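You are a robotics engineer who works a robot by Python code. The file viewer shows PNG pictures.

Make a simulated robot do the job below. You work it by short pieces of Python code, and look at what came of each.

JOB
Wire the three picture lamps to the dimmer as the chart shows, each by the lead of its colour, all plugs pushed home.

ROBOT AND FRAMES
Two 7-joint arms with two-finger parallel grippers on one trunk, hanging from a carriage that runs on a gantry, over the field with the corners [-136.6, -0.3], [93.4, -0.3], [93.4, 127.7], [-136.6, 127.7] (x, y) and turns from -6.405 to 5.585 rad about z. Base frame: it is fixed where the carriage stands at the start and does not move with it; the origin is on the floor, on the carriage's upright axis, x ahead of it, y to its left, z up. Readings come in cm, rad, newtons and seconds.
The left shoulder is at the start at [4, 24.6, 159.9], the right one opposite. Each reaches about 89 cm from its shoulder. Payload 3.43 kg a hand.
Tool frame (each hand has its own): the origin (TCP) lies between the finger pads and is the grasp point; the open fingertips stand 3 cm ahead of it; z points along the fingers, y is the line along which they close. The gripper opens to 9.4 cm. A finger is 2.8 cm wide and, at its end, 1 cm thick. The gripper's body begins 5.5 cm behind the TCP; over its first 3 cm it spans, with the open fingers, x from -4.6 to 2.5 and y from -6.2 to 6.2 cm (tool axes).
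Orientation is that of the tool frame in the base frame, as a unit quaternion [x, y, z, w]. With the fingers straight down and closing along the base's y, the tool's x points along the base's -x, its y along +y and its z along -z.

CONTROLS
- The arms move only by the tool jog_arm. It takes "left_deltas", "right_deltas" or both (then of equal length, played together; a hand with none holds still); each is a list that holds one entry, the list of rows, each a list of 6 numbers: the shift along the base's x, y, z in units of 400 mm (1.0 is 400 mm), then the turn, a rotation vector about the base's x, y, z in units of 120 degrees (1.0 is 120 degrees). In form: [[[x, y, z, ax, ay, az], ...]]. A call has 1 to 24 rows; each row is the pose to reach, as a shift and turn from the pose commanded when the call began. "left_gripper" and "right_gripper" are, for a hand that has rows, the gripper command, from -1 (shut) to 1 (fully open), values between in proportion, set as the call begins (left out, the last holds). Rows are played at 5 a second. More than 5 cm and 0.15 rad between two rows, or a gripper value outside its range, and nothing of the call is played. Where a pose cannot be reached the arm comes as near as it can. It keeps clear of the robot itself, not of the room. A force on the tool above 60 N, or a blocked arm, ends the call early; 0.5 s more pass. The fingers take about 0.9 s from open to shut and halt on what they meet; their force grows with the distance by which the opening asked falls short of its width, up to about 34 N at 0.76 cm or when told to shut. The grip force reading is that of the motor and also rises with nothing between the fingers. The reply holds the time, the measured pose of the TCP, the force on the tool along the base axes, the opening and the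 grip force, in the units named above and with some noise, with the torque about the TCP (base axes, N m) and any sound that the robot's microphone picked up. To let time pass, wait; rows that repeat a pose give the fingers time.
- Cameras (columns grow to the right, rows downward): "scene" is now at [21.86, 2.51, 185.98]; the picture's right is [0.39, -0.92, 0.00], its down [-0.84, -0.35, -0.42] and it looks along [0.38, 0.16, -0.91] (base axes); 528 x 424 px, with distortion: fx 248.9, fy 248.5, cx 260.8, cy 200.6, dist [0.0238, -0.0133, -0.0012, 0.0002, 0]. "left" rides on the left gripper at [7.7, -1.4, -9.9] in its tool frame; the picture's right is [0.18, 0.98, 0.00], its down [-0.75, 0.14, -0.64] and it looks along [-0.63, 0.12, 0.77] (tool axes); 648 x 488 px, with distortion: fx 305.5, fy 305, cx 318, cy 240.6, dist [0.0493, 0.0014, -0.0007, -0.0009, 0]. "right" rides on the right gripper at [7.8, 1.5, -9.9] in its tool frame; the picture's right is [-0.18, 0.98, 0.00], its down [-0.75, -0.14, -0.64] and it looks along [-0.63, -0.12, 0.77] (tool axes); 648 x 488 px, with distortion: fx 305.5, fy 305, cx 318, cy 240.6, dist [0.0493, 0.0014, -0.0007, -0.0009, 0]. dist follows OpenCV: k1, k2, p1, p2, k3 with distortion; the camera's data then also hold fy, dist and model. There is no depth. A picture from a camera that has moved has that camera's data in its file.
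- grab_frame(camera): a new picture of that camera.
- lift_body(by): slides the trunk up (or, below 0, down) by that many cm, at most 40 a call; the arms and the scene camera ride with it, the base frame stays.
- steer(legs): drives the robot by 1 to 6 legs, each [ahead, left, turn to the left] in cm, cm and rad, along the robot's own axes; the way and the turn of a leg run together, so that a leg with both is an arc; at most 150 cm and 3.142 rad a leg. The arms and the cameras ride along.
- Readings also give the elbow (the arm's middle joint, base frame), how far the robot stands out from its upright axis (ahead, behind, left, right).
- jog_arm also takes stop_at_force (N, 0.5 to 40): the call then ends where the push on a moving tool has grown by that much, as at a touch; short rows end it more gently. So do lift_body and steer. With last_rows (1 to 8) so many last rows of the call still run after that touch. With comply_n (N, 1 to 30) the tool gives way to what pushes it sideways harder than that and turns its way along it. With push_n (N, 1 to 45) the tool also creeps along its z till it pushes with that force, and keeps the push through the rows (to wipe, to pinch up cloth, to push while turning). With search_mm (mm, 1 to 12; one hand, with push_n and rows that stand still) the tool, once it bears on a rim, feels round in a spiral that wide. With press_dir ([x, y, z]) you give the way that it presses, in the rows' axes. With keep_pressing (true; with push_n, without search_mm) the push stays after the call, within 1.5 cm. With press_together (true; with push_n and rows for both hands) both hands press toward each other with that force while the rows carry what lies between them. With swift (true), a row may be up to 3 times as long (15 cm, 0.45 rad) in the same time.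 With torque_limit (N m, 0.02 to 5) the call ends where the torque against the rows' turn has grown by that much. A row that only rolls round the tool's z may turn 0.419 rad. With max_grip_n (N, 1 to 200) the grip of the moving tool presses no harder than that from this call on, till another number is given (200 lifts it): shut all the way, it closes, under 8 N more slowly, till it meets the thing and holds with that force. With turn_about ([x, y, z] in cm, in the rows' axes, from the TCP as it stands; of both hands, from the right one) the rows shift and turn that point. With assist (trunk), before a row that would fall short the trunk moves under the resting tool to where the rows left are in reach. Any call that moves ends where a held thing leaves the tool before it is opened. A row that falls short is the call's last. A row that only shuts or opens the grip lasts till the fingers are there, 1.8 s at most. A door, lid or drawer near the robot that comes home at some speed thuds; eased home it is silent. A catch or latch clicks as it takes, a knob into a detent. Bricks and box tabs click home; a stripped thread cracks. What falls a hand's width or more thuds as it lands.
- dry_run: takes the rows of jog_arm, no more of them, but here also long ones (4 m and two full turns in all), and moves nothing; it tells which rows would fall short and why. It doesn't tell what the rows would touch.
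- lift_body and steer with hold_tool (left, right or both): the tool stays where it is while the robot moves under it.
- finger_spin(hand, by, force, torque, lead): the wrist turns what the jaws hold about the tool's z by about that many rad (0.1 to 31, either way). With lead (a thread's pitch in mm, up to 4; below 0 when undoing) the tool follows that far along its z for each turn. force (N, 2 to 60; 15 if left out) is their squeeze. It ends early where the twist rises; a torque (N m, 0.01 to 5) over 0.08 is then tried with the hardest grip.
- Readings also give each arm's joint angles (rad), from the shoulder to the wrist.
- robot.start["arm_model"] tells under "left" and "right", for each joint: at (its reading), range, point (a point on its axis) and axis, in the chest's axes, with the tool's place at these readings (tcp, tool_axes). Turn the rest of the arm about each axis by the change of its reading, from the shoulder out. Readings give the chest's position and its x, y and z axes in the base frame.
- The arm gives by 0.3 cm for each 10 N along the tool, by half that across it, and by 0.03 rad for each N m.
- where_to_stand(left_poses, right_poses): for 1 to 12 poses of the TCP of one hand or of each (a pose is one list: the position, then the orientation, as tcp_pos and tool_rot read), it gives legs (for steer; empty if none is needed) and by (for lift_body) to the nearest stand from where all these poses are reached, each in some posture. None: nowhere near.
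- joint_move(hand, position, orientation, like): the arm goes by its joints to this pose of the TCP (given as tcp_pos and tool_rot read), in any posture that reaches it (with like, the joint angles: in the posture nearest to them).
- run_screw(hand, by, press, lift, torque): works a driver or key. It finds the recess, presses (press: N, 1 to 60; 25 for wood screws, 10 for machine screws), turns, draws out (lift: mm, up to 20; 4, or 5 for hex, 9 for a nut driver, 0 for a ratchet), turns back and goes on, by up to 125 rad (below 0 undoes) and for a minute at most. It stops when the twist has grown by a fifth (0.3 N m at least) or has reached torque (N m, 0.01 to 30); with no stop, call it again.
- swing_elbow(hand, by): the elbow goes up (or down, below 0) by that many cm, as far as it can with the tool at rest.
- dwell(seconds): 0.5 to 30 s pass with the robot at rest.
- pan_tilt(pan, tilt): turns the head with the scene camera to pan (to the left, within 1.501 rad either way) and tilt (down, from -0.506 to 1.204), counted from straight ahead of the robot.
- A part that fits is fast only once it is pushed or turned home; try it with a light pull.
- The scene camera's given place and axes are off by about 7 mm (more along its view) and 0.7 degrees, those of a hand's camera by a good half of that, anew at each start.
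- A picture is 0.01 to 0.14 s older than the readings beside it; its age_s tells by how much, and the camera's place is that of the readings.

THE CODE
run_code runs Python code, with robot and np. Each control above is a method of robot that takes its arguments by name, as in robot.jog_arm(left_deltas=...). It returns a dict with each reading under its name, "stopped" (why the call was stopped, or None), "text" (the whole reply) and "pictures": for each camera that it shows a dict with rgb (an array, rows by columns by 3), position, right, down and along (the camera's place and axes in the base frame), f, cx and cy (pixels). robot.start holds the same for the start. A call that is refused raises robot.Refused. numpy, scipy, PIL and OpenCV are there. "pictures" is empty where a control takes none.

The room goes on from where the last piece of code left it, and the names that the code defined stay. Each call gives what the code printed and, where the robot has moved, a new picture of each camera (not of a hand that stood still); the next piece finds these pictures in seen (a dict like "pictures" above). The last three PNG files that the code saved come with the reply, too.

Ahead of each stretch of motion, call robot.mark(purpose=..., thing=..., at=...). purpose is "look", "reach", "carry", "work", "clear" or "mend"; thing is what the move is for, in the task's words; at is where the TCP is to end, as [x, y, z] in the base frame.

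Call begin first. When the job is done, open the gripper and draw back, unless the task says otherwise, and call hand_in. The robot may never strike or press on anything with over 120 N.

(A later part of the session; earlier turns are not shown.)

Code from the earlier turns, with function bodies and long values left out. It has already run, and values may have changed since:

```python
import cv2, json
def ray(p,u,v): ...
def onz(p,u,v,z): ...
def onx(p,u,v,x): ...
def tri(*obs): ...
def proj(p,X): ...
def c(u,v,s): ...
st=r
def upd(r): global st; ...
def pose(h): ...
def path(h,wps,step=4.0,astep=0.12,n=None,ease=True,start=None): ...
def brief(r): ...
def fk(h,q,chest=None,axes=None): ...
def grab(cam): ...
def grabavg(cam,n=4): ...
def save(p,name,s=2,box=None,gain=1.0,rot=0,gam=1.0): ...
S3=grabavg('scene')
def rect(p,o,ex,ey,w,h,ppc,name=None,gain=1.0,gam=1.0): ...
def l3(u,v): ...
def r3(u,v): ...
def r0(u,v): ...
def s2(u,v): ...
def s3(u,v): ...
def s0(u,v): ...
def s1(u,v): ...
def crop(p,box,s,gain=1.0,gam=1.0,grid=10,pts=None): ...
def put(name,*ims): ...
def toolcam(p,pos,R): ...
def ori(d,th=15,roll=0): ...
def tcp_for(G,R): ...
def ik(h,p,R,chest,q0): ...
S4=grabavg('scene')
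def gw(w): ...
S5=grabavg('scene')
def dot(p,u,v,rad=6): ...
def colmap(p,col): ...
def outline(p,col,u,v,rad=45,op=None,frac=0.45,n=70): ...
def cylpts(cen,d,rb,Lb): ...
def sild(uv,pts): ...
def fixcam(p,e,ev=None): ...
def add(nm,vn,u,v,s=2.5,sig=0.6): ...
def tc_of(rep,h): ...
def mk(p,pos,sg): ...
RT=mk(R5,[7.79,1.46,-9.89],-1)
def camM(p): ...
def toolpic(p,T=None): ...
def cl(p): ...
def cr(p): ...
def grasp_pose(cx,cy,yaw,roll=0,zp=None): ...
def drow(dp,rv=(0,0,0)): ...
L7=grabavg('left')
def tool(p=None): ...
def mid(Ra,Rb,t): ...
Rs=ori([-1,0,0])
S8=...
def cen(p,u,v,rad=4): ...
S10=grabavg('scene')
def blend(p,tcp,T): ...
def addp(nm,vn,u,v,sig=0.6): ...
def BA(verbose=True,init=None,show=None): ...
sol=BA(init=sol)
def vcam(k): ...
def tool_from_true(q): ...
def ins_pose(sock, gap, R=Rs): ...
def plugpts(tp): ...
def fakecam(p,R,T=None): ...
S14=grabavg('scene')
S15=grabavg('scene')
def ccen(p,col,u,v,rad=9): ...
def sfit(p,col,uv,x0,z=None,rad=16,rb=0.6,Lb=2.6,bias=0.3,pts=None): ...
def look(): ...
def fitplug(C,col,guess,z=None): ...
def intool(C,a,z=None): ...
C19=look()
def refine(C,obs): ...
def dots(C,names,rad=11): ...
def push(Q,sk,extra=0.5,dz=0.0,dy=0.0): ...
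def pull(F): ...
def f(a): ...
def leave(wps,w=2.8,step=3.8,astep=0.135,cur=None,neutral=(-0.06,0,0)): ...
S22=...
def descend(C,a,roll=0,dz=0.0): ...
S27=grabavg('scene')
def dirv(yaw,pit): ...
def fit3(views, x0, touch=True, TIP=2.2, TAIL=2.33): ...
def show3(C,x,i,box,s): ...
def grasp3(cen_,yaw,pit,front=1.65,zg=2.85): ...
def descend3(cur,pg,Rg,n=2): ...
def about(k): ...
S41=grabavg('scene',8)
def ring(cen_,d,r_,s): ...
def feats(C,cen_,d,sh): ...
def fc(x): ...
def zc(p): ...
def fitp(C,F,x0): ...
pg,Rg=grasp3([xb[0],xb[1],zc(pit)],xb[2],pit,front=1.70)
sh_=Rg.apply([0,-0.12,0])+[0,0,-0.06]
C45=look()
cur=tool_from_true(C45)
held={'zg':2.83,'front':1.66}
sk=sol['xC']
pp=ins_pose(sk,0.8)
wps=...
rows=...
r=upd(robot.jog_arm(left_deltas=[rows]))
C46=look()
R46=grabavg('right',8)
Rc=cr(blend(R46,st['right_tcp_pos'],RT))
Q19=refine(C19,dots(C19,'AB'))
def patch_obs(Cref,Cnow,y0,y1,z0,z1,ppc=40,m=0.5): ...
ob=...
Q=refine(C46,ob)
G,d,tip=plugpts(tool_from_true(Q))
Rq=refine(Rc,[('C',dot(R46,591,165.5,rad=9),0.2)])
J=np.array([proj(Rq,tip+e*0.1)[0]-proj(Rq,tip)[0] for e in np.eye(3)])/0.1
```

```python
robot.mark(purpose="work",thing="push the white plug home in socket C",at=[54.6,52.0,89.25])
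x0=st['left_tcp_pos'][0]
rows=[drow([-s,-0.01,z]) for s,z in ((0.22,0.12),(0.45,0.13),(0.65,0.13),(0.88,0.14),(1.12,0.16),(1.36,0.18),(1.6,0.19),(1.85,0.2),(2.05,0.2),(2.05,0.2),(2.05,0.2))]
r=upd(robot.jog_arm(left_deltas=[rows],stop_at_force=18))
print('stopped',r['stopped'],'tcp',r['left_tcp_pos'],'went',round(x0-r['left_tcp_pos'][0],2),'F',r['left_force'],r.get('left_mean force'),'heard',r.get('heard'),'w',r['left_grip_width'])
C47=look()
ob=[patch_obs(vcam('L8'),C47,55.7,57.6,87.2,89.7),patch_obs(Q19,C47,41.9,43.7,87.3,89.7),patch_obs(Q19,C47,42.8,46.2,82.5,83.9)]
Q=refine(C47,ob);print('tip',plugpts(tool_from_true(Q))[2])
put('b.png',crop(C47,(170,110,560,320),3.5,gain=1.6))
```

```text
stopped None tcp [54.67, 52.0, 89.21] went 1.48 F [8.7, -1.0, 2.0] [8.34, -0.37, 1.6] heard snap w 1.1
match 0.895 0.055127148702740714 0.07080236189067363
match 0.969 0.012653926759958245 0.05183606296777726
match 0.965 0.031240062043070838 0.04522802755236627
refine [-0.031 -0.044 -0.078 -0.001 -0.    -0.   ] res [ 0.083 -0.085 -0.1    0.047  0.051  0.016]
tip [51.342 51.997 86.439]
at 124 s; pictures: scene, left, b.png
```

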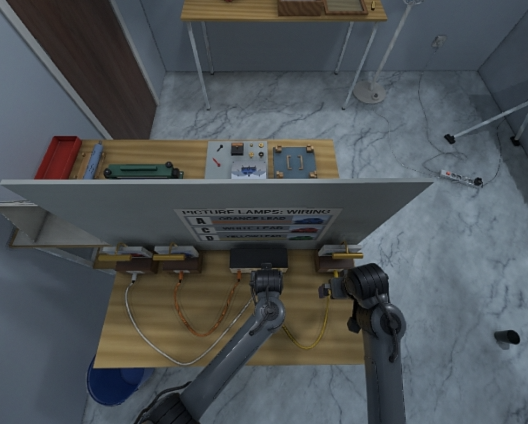

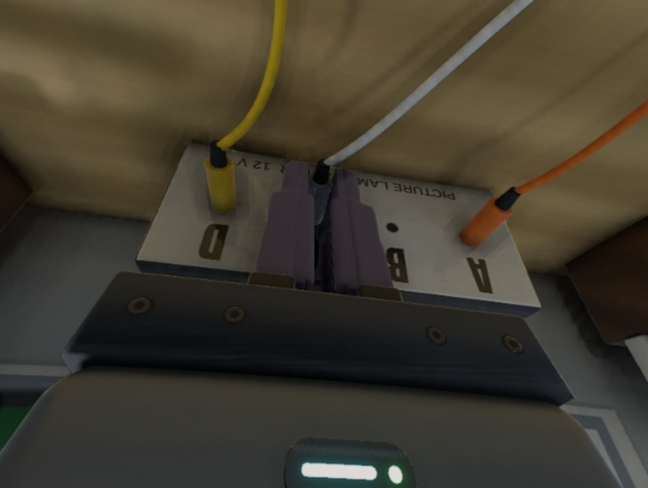

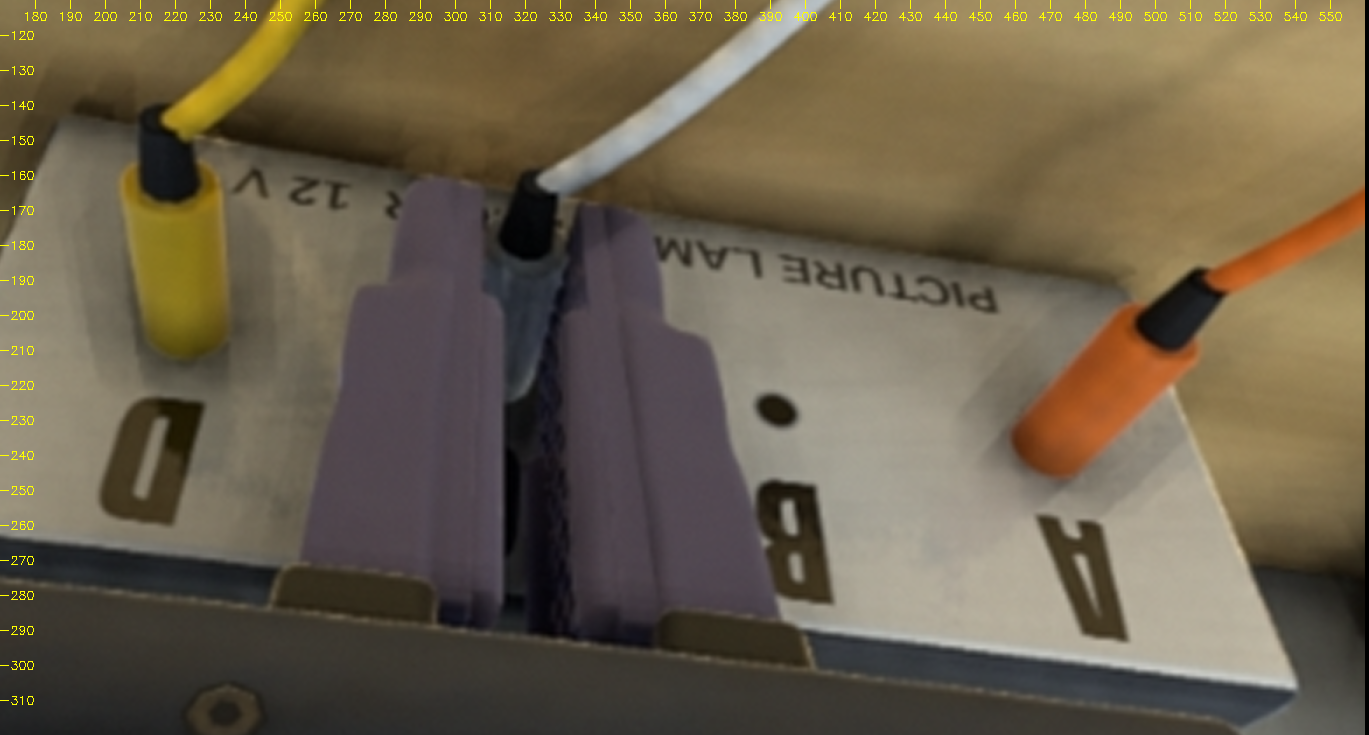

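```python
robot.mark(purpose="work",thing="light pull on the white plug in C",at=[54.7,52.0,89.2])
s=0.66
rows=[drow([s*k,0,-0.06*k]) for k in (0.5,0.85,1,1,1)]
r=upd(robot.jog_arm(left_deltas=[rows]))
print('stopped',r['stopped'],'tcp',r['left_tcp_pos'],'F',r['left_force'],r.get('left_mean force'),'heard',r.get('heard'))
C48=look()
ob=[patch_obs(vcam('L8'),C48,55.7,57.6,87.2,89.7),patch_obs(Q19,C48,41.9,43.7,87.3,89.7),patch_obs(Q19,C48,42.8,46.2,82.5,83.9)]
Q=refine(C48,ob);print('tip',plugpts(tool_from_true(Q))[2])
for pos in ([64,40,102],[65,33,103],[66,30,104],[64,30,103]):
    print(pos,proj(fakecam(pos,Rs),[sol['x'+k] for k in('red','blue','A','C','D','green')]).round(0).tolist())
```

```text
stopped None tcp [54.7, 51.99, 89.17] F [-1.9, -0.2, -0.4] [-1.71, 0.48, -0.98] heard None
match 0.894 0.03309828042984009 0.02861376814544203
match 0.972 0.04470321163535118 0.040745286643505074
match 0.959 0.042389667779207274 0.04548052847385409
refine [ 0.007 -0.03  -0.024  0.    -0.     0.   ] res [ 0.022  0.048 -0.004 -0.048  0.008 -0.026]
tip [51.34  51.995 86.438]
[64, 40, 102] [[597.0, 220.0], [460.0, 200.0], [276.0, 172.0], [180.0, 156.0], [128.0, 147.0], [-158.0, 95.0]]
[65, 33, 103] [[528.0, 211.0], [394.0, 191.0], [208.0, 161.0], [108.0, 144.0], [53.0, 134.0], [-257.0, 77.0]]
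[66, 30, 104] [[495.0, 206.0], [365.0, 186.0], [181.0, 157.0], [83.0, 140.0], [28.0, 130.0], [-280.0, 73.0]]
[64, 30, 103] [[510.0, 201.0], [371.0, 180.0], [174.0, 147.0], [67.0, 128.0], [8.0, 118.0], [-341.0, 51.0]]
at 125 s; pictures: scene
```

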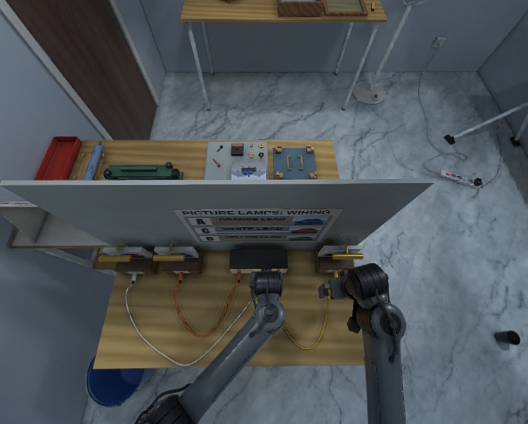

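```python
cur=tool_from_true(Q)
rows,ok=leave([([57.5,51,95],Rs),([62.5,41,100],Rs)],cur=cur,neutral=(-0.08,0,0),step=3.3)
if ok:
    robot.mark(purpose="clear",thing="white plug in socket C",at=[62.5,41,100])
    r=upd(robot.jog_arm(left_deltas=[rows],left_gripper=gw(2.7)));brief(r)
    C49=look();R49=grabavg('right',8)
    put('a.png',crop(C49,(70,100,260,220),5,gain=1.6))
    put('b.png',crop(C49,(420,150,648,290),6,gain=1.6))
    put('c.png',crop(R49,(500,100,640,205),8,gain=2.0),crop(R49,(260,160,340,240),6,gain=2.0))
```

```text
9 every row is in reach
stopped : None | time_s : 128.1 | left_tcp_pos : [62.68, 40.99, 100.0] | left_tool_rot : [0.992, 0.0, -0.13, -0.002] | left_force : [0.1, 0.0, -0.3] | left_ft_torque : [0.0, 0.0, -0.04] | left_grip_width : 2.73 | left_finger_force : 0.1 | left_joint angles : [0.089, 0.45, -1.22, 2.049, 1.189, -1.559, 0.072] | left_elbow : [84.11, 13.44, 117.22] | right_tcp_pos : [60.74, 73.29, 100.25] | right_tool_rot : [1.0, -0.001, -0.001, 0.001] | right_force : [-0.2, -0.4, 0.5] | right_ft_torque : [-0.02, 0.0, 0.01] | right_grip_width : 9.41 | right_finger_force : 0.1 | right_joint angles : [-0.335, -0.101, 0.089, 2.089, -0.361, -1.758, 0.239] | right_elbow : [96.39, 71.53, 116.09] | left joints allow a turn about the tool's z of : [4.887, -2.967] | trunk travel left (down, up) : [-64.2, 13.9] | robot x, y, heading : [92.26, 50.06, 3.137] | stands out : [36.2, 10.5, 43.9, 30.9] | chest position : [92.21, 50.15, 148.76] | head pan, tilt : [-0.002, 1.098] |
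at 128 s; pictures: scene, left, a.png, b.png, c.png
```

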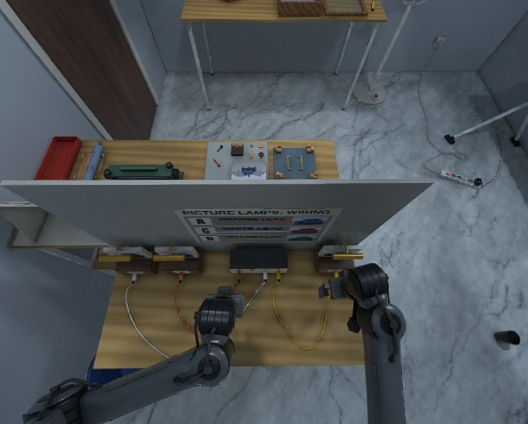

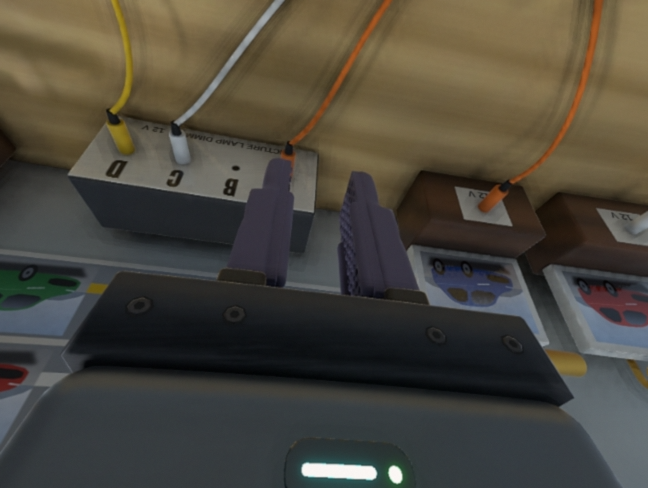

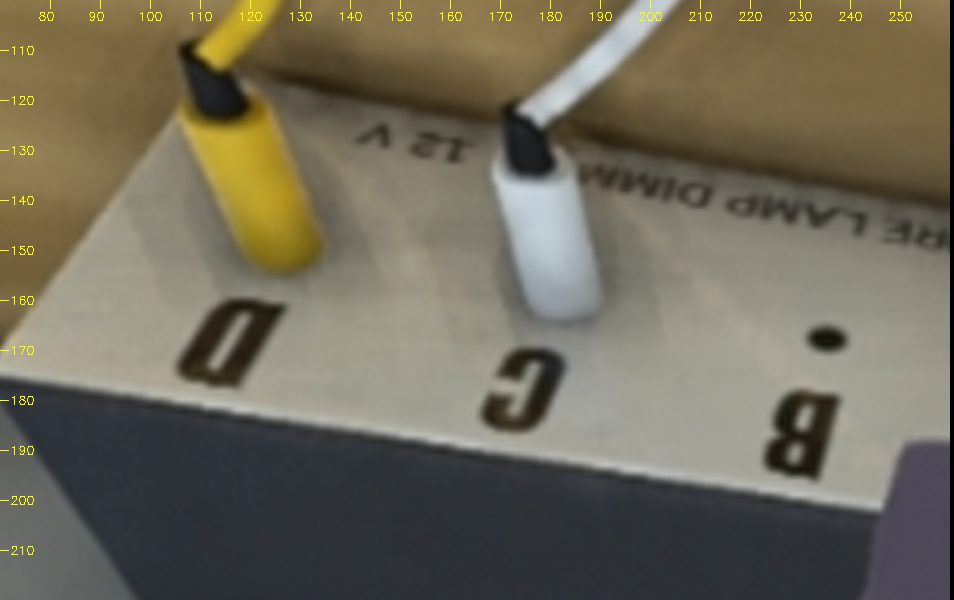

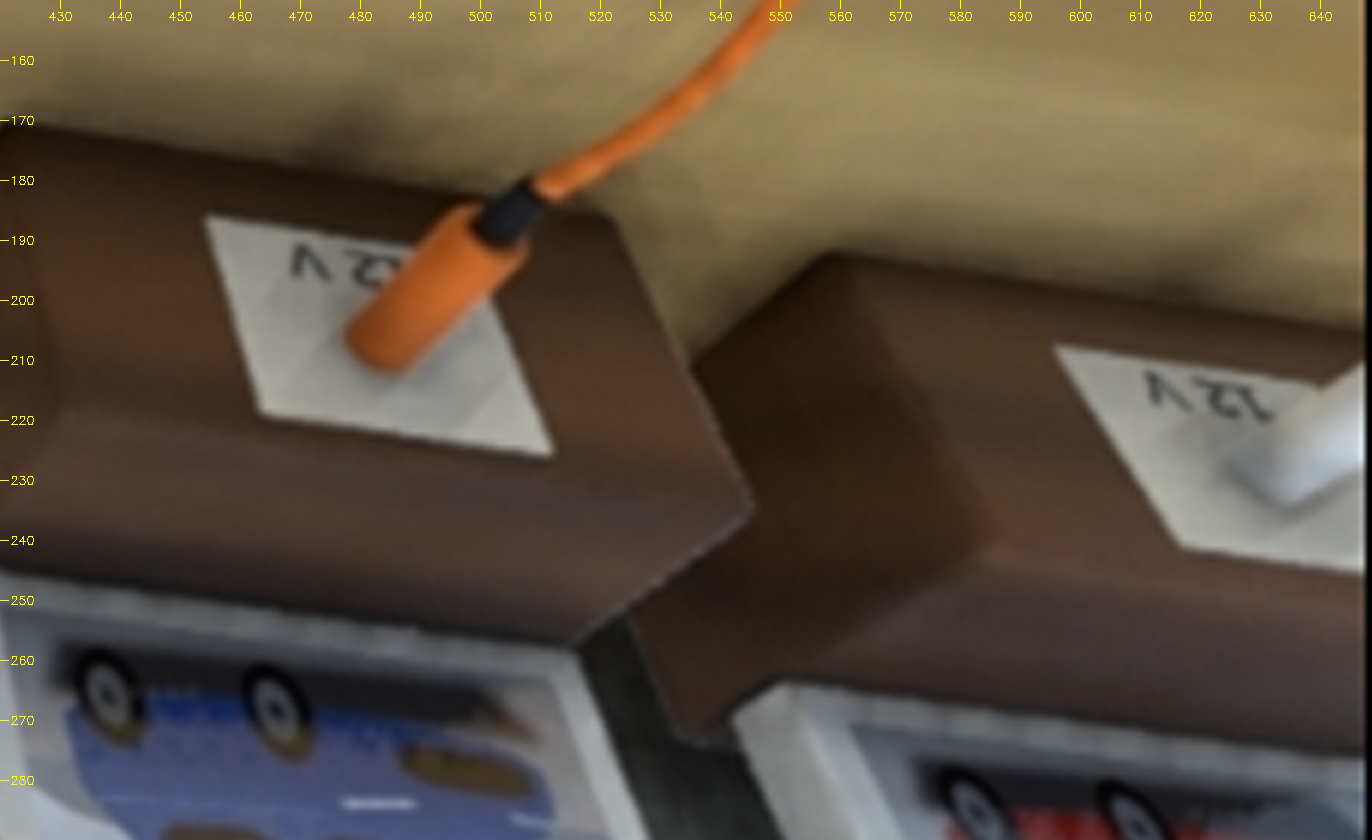

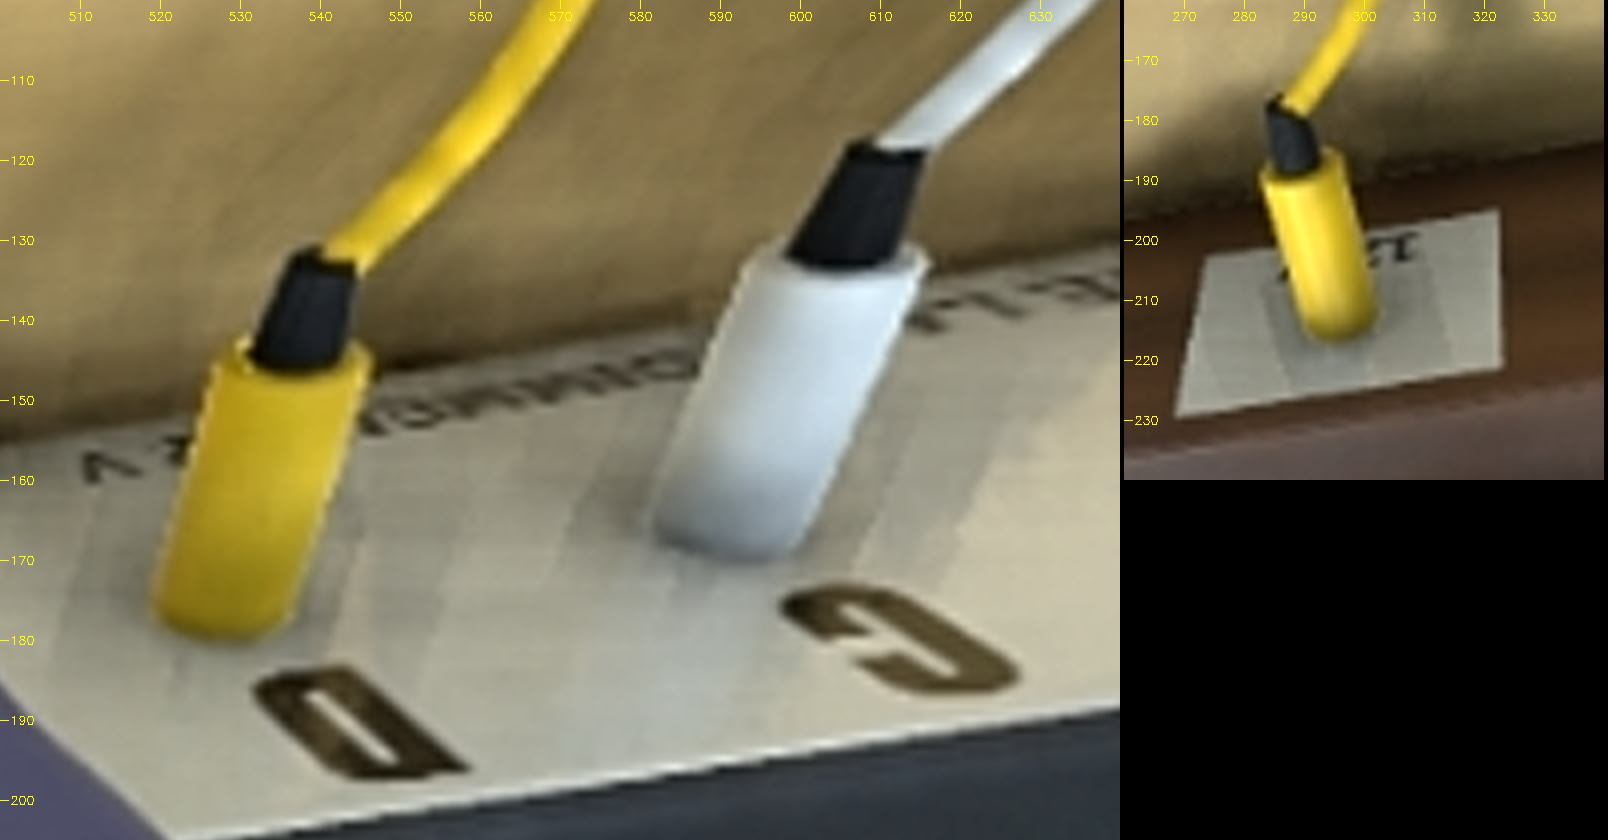

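```python
rows=path('left',[([65,33,103],Rs)],n=5)
d=robot.dry_run(left_deltas=[rows])['text'];print(d)
if 'every row' in d:
    robot.mark(purpose="clear",thing="leads and lamps",at=[65,33,103])
    r=upd(robot.jog_arm(left_deltas=[rows],left_gripper=1));brief(r)
    C50=look();S50=grabavg('scene',8)
    def seat(n): 
        s_=sol['x'+n].copy();s_[0]=sol['face'][0];return np.vstack([ring(s_,np.array([1.,0,0]),0.6,0)[::6],ring(s_,np.array([1.,0,0]),0.6,2.8)[::6]])
    put('a.png',crop(C50,(350,140,600,250),6,gain=1.6,pts=proj(C50,np.vstack([seat('red'),seat('blue')]))))
    put('b.png',crop(S50,(80,200,380,400),5,gain=1.5))
    put('c.png',crop(C50,(20,80,240,200),6,gain=1.6,pts=proj(C50,np.vstack([seat('A'),seat('C'),seat('D')]))))
```

```text
every row is in reach
stopped : None | time_s : 129.5 | left_tcp_pos : [64.89, 32.83, 103.01] | left_tool_rot : [0.992, -0.002, -0.13, 0.0] | left_force : [-0.2, 0.3, 0.2] | left_ft_torque : [0.02, 0.01, 0.0] | left_grip_width : 9.35 | left_finger_force : 0.1 | left_joint angles : [-0.113, 0.625, -1.021, 2.276, 1.21, -1.541, -0.075] | left_elbow : [89.76, 7.75, 119.94] | right_tcp_pos : [60.71, 73.29, 100.26] | right_tool_rot : [1.0, -0.001, -0.001, 0.001] | right_force : [0.6, -0.4, -0.6] | right_ft_torque : [-0.01, -0.03, -0.01] | right_grip_width : 9.41 | right_finger_force : 0.0 | right_joint angles : [-0.335, -0.101, 0.089, 2.089, -0.361, -1.758, 0.239] | right_elbow : [96.39, 71.53, 116.09] | left joints allow a turn about the tool's z of : [4.363, -3.142] | trunk travel left (down, up) : [-64.2, 13.9] | robot x, y, heading : [92.26, 50.05, 3.137] | stands out : [36.2, 10.5, 50.1, 30.9] | chest position : [92.19, 50.16, 148.75] | head pan, tilt : [-0.002, 1.098] |
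at 129 s; pictures: scene, left, a.png, b.png, c.png
```

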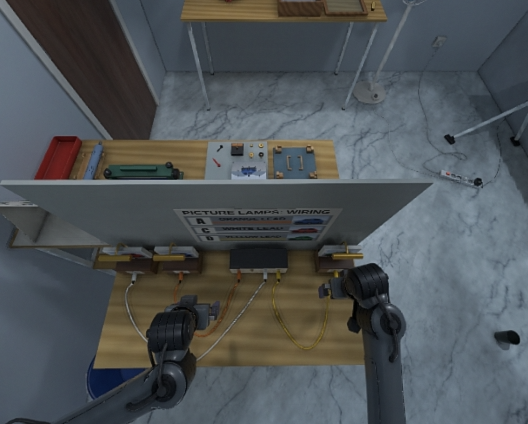

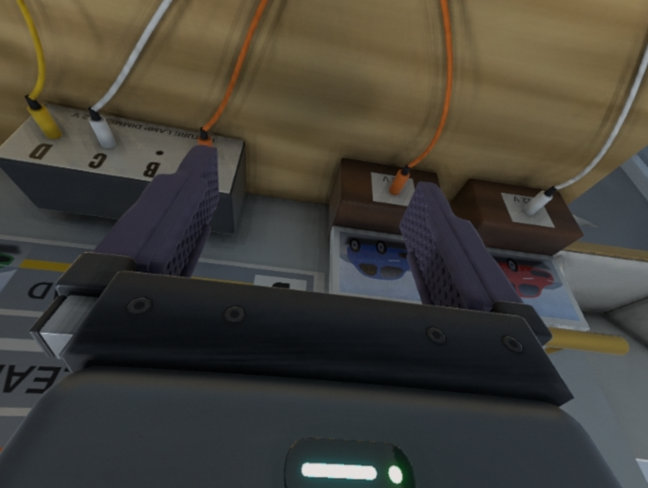

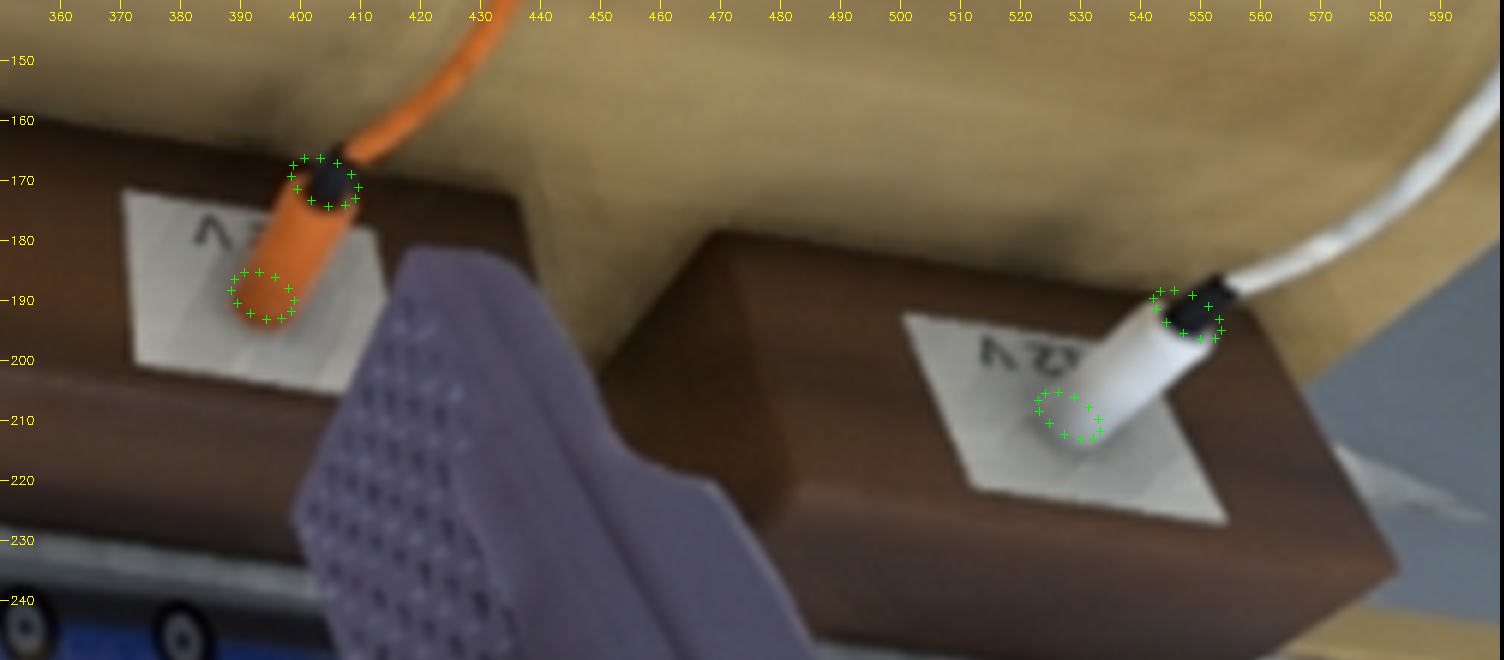

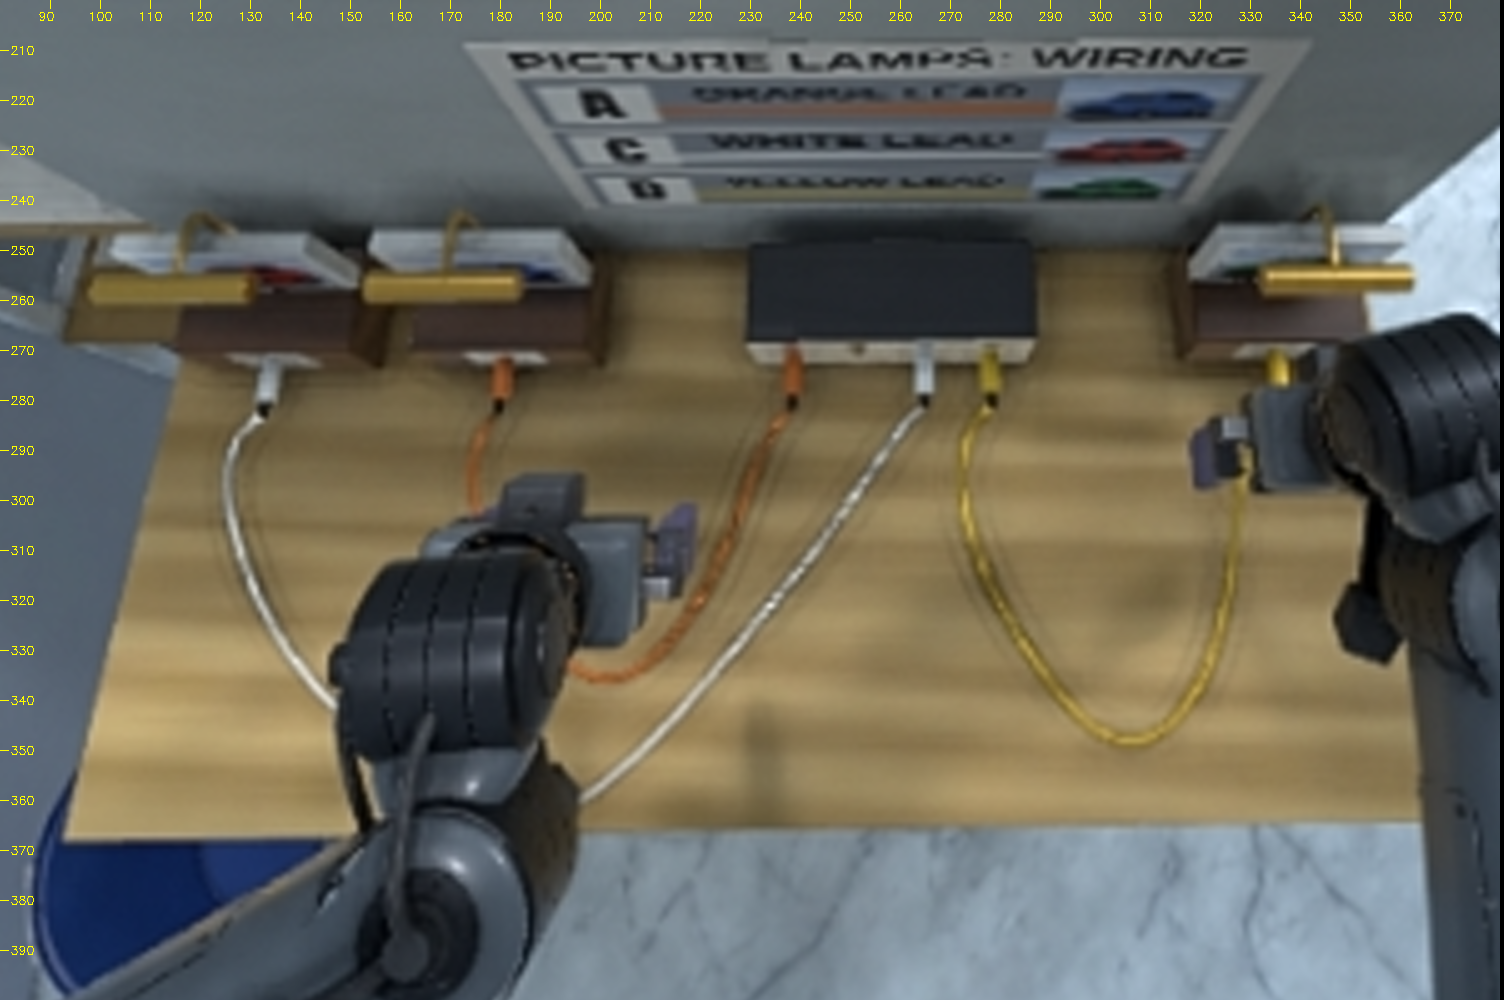

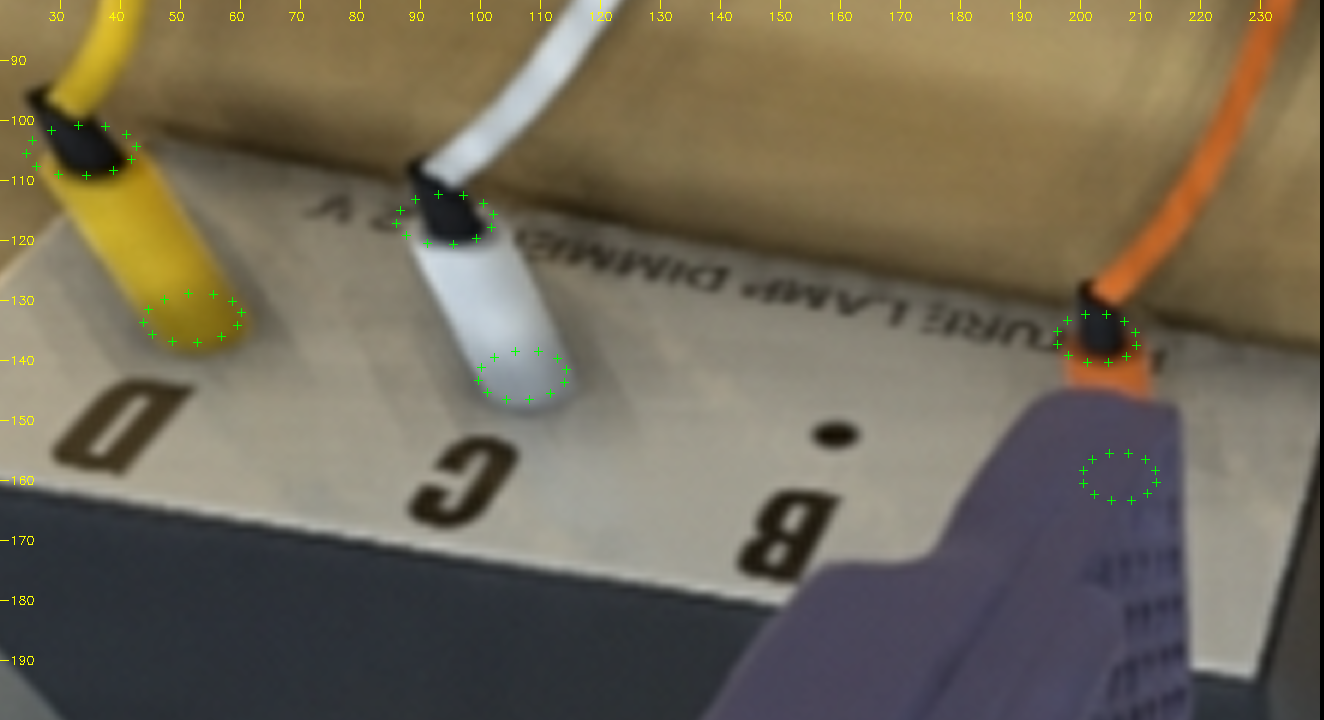

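```python
ims=[];acc=None;ref=None
for p in (S3,S4,S5,S8,S10,S14,S15,S22,S27,S41,S50):
    a=rect(p,[44,26,121],[0,1,0],[0,0,-1],16,28,16,gain=1.6).astype(np.float32)
    if ref is None: ref=rect(S5,[44,26,121],[0,1,0],[0,0,-1],16,28,16,gain=1.6).astype(np.float32).mean(2)
    W=np.eye(2,3,dtype=np.float32)
    try:
        _,W=cv2.findTransformECC(ref,a.mean(2),W,cv2.MOTION_AFFINE,(3,100,1e-5))
        a=cv2.warpAffine(a,W,(a.shape[1],a.shape[0]),flags=cv2.INTER_CUBIC|cv2.WARP_INVERSE_MAP);ims.append(a)
    except Exception as e: print('skip')
m=np.mean(ims,0);m=m+1.2*(m-cv2.GaussianBlur(m,(0,0),6))
u8=lambda a:np.clip(a,0,255).astype(np.uint8)
put('a.png',cv2.resize(u8(m),None,fx=2,fy=2,interpolation=cv2.INTER_CUBIC),*[cv2.resize(u8(i),None,fx=1.3,fy=1.3,interpolation=cv2.INTER_CUBIC) for i in (ims[0],ims[2],ims[-1])])
put('b.png',rect(Q19,[52.06,40.5,90.3],[0,1,0],[0,0,-1],9,3.6,60,gain=1.6))
```

```text
at 129 s; pictures: a.png, b.png
```

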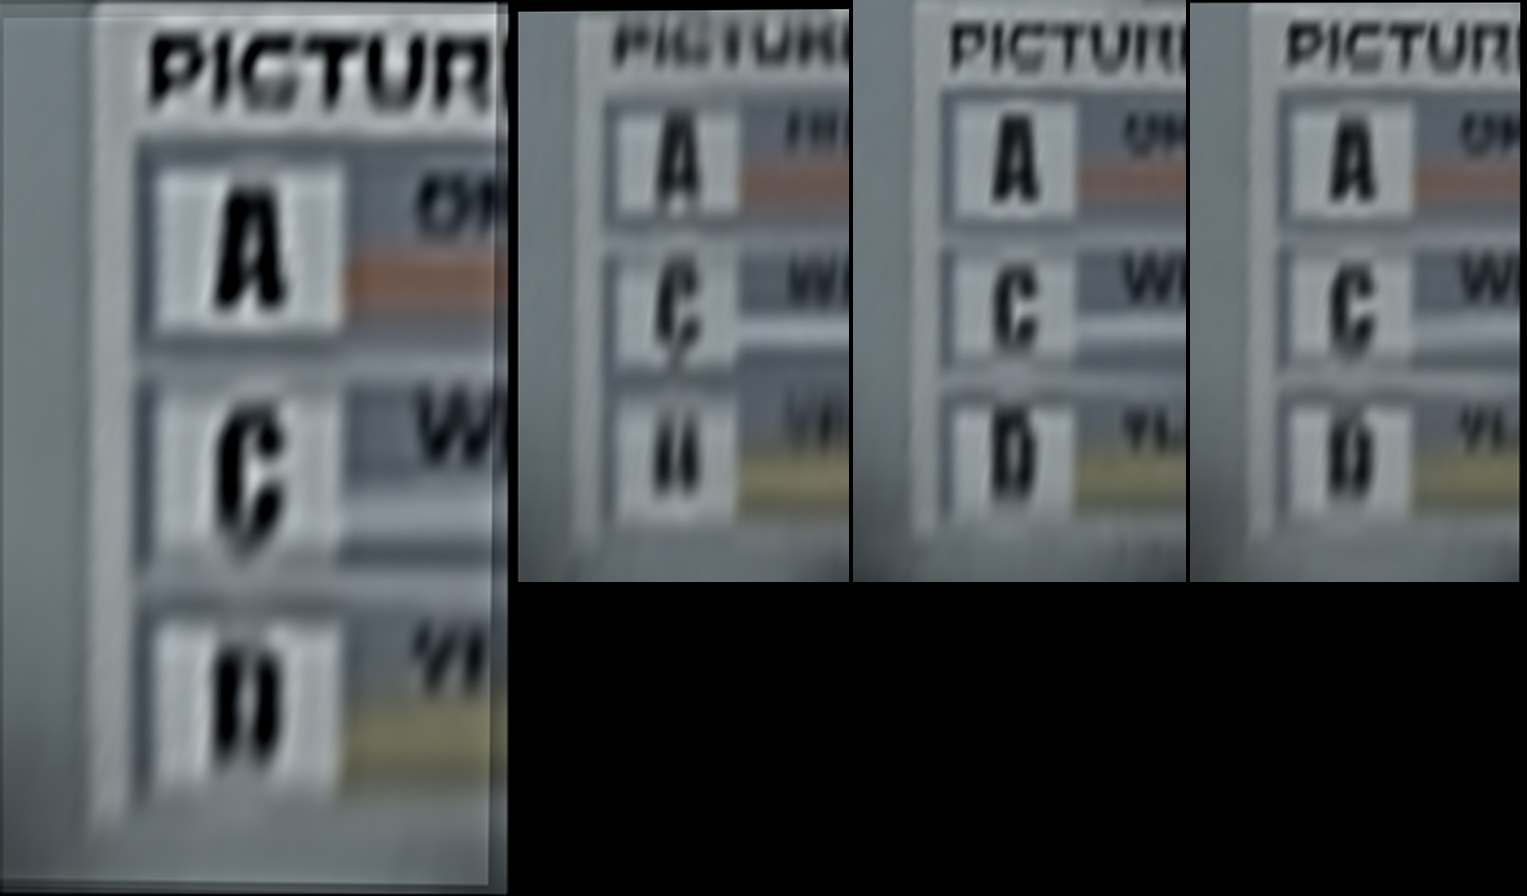

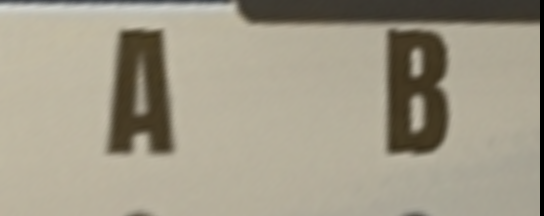

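Request:
hand_in()

```text
Handed in.
```

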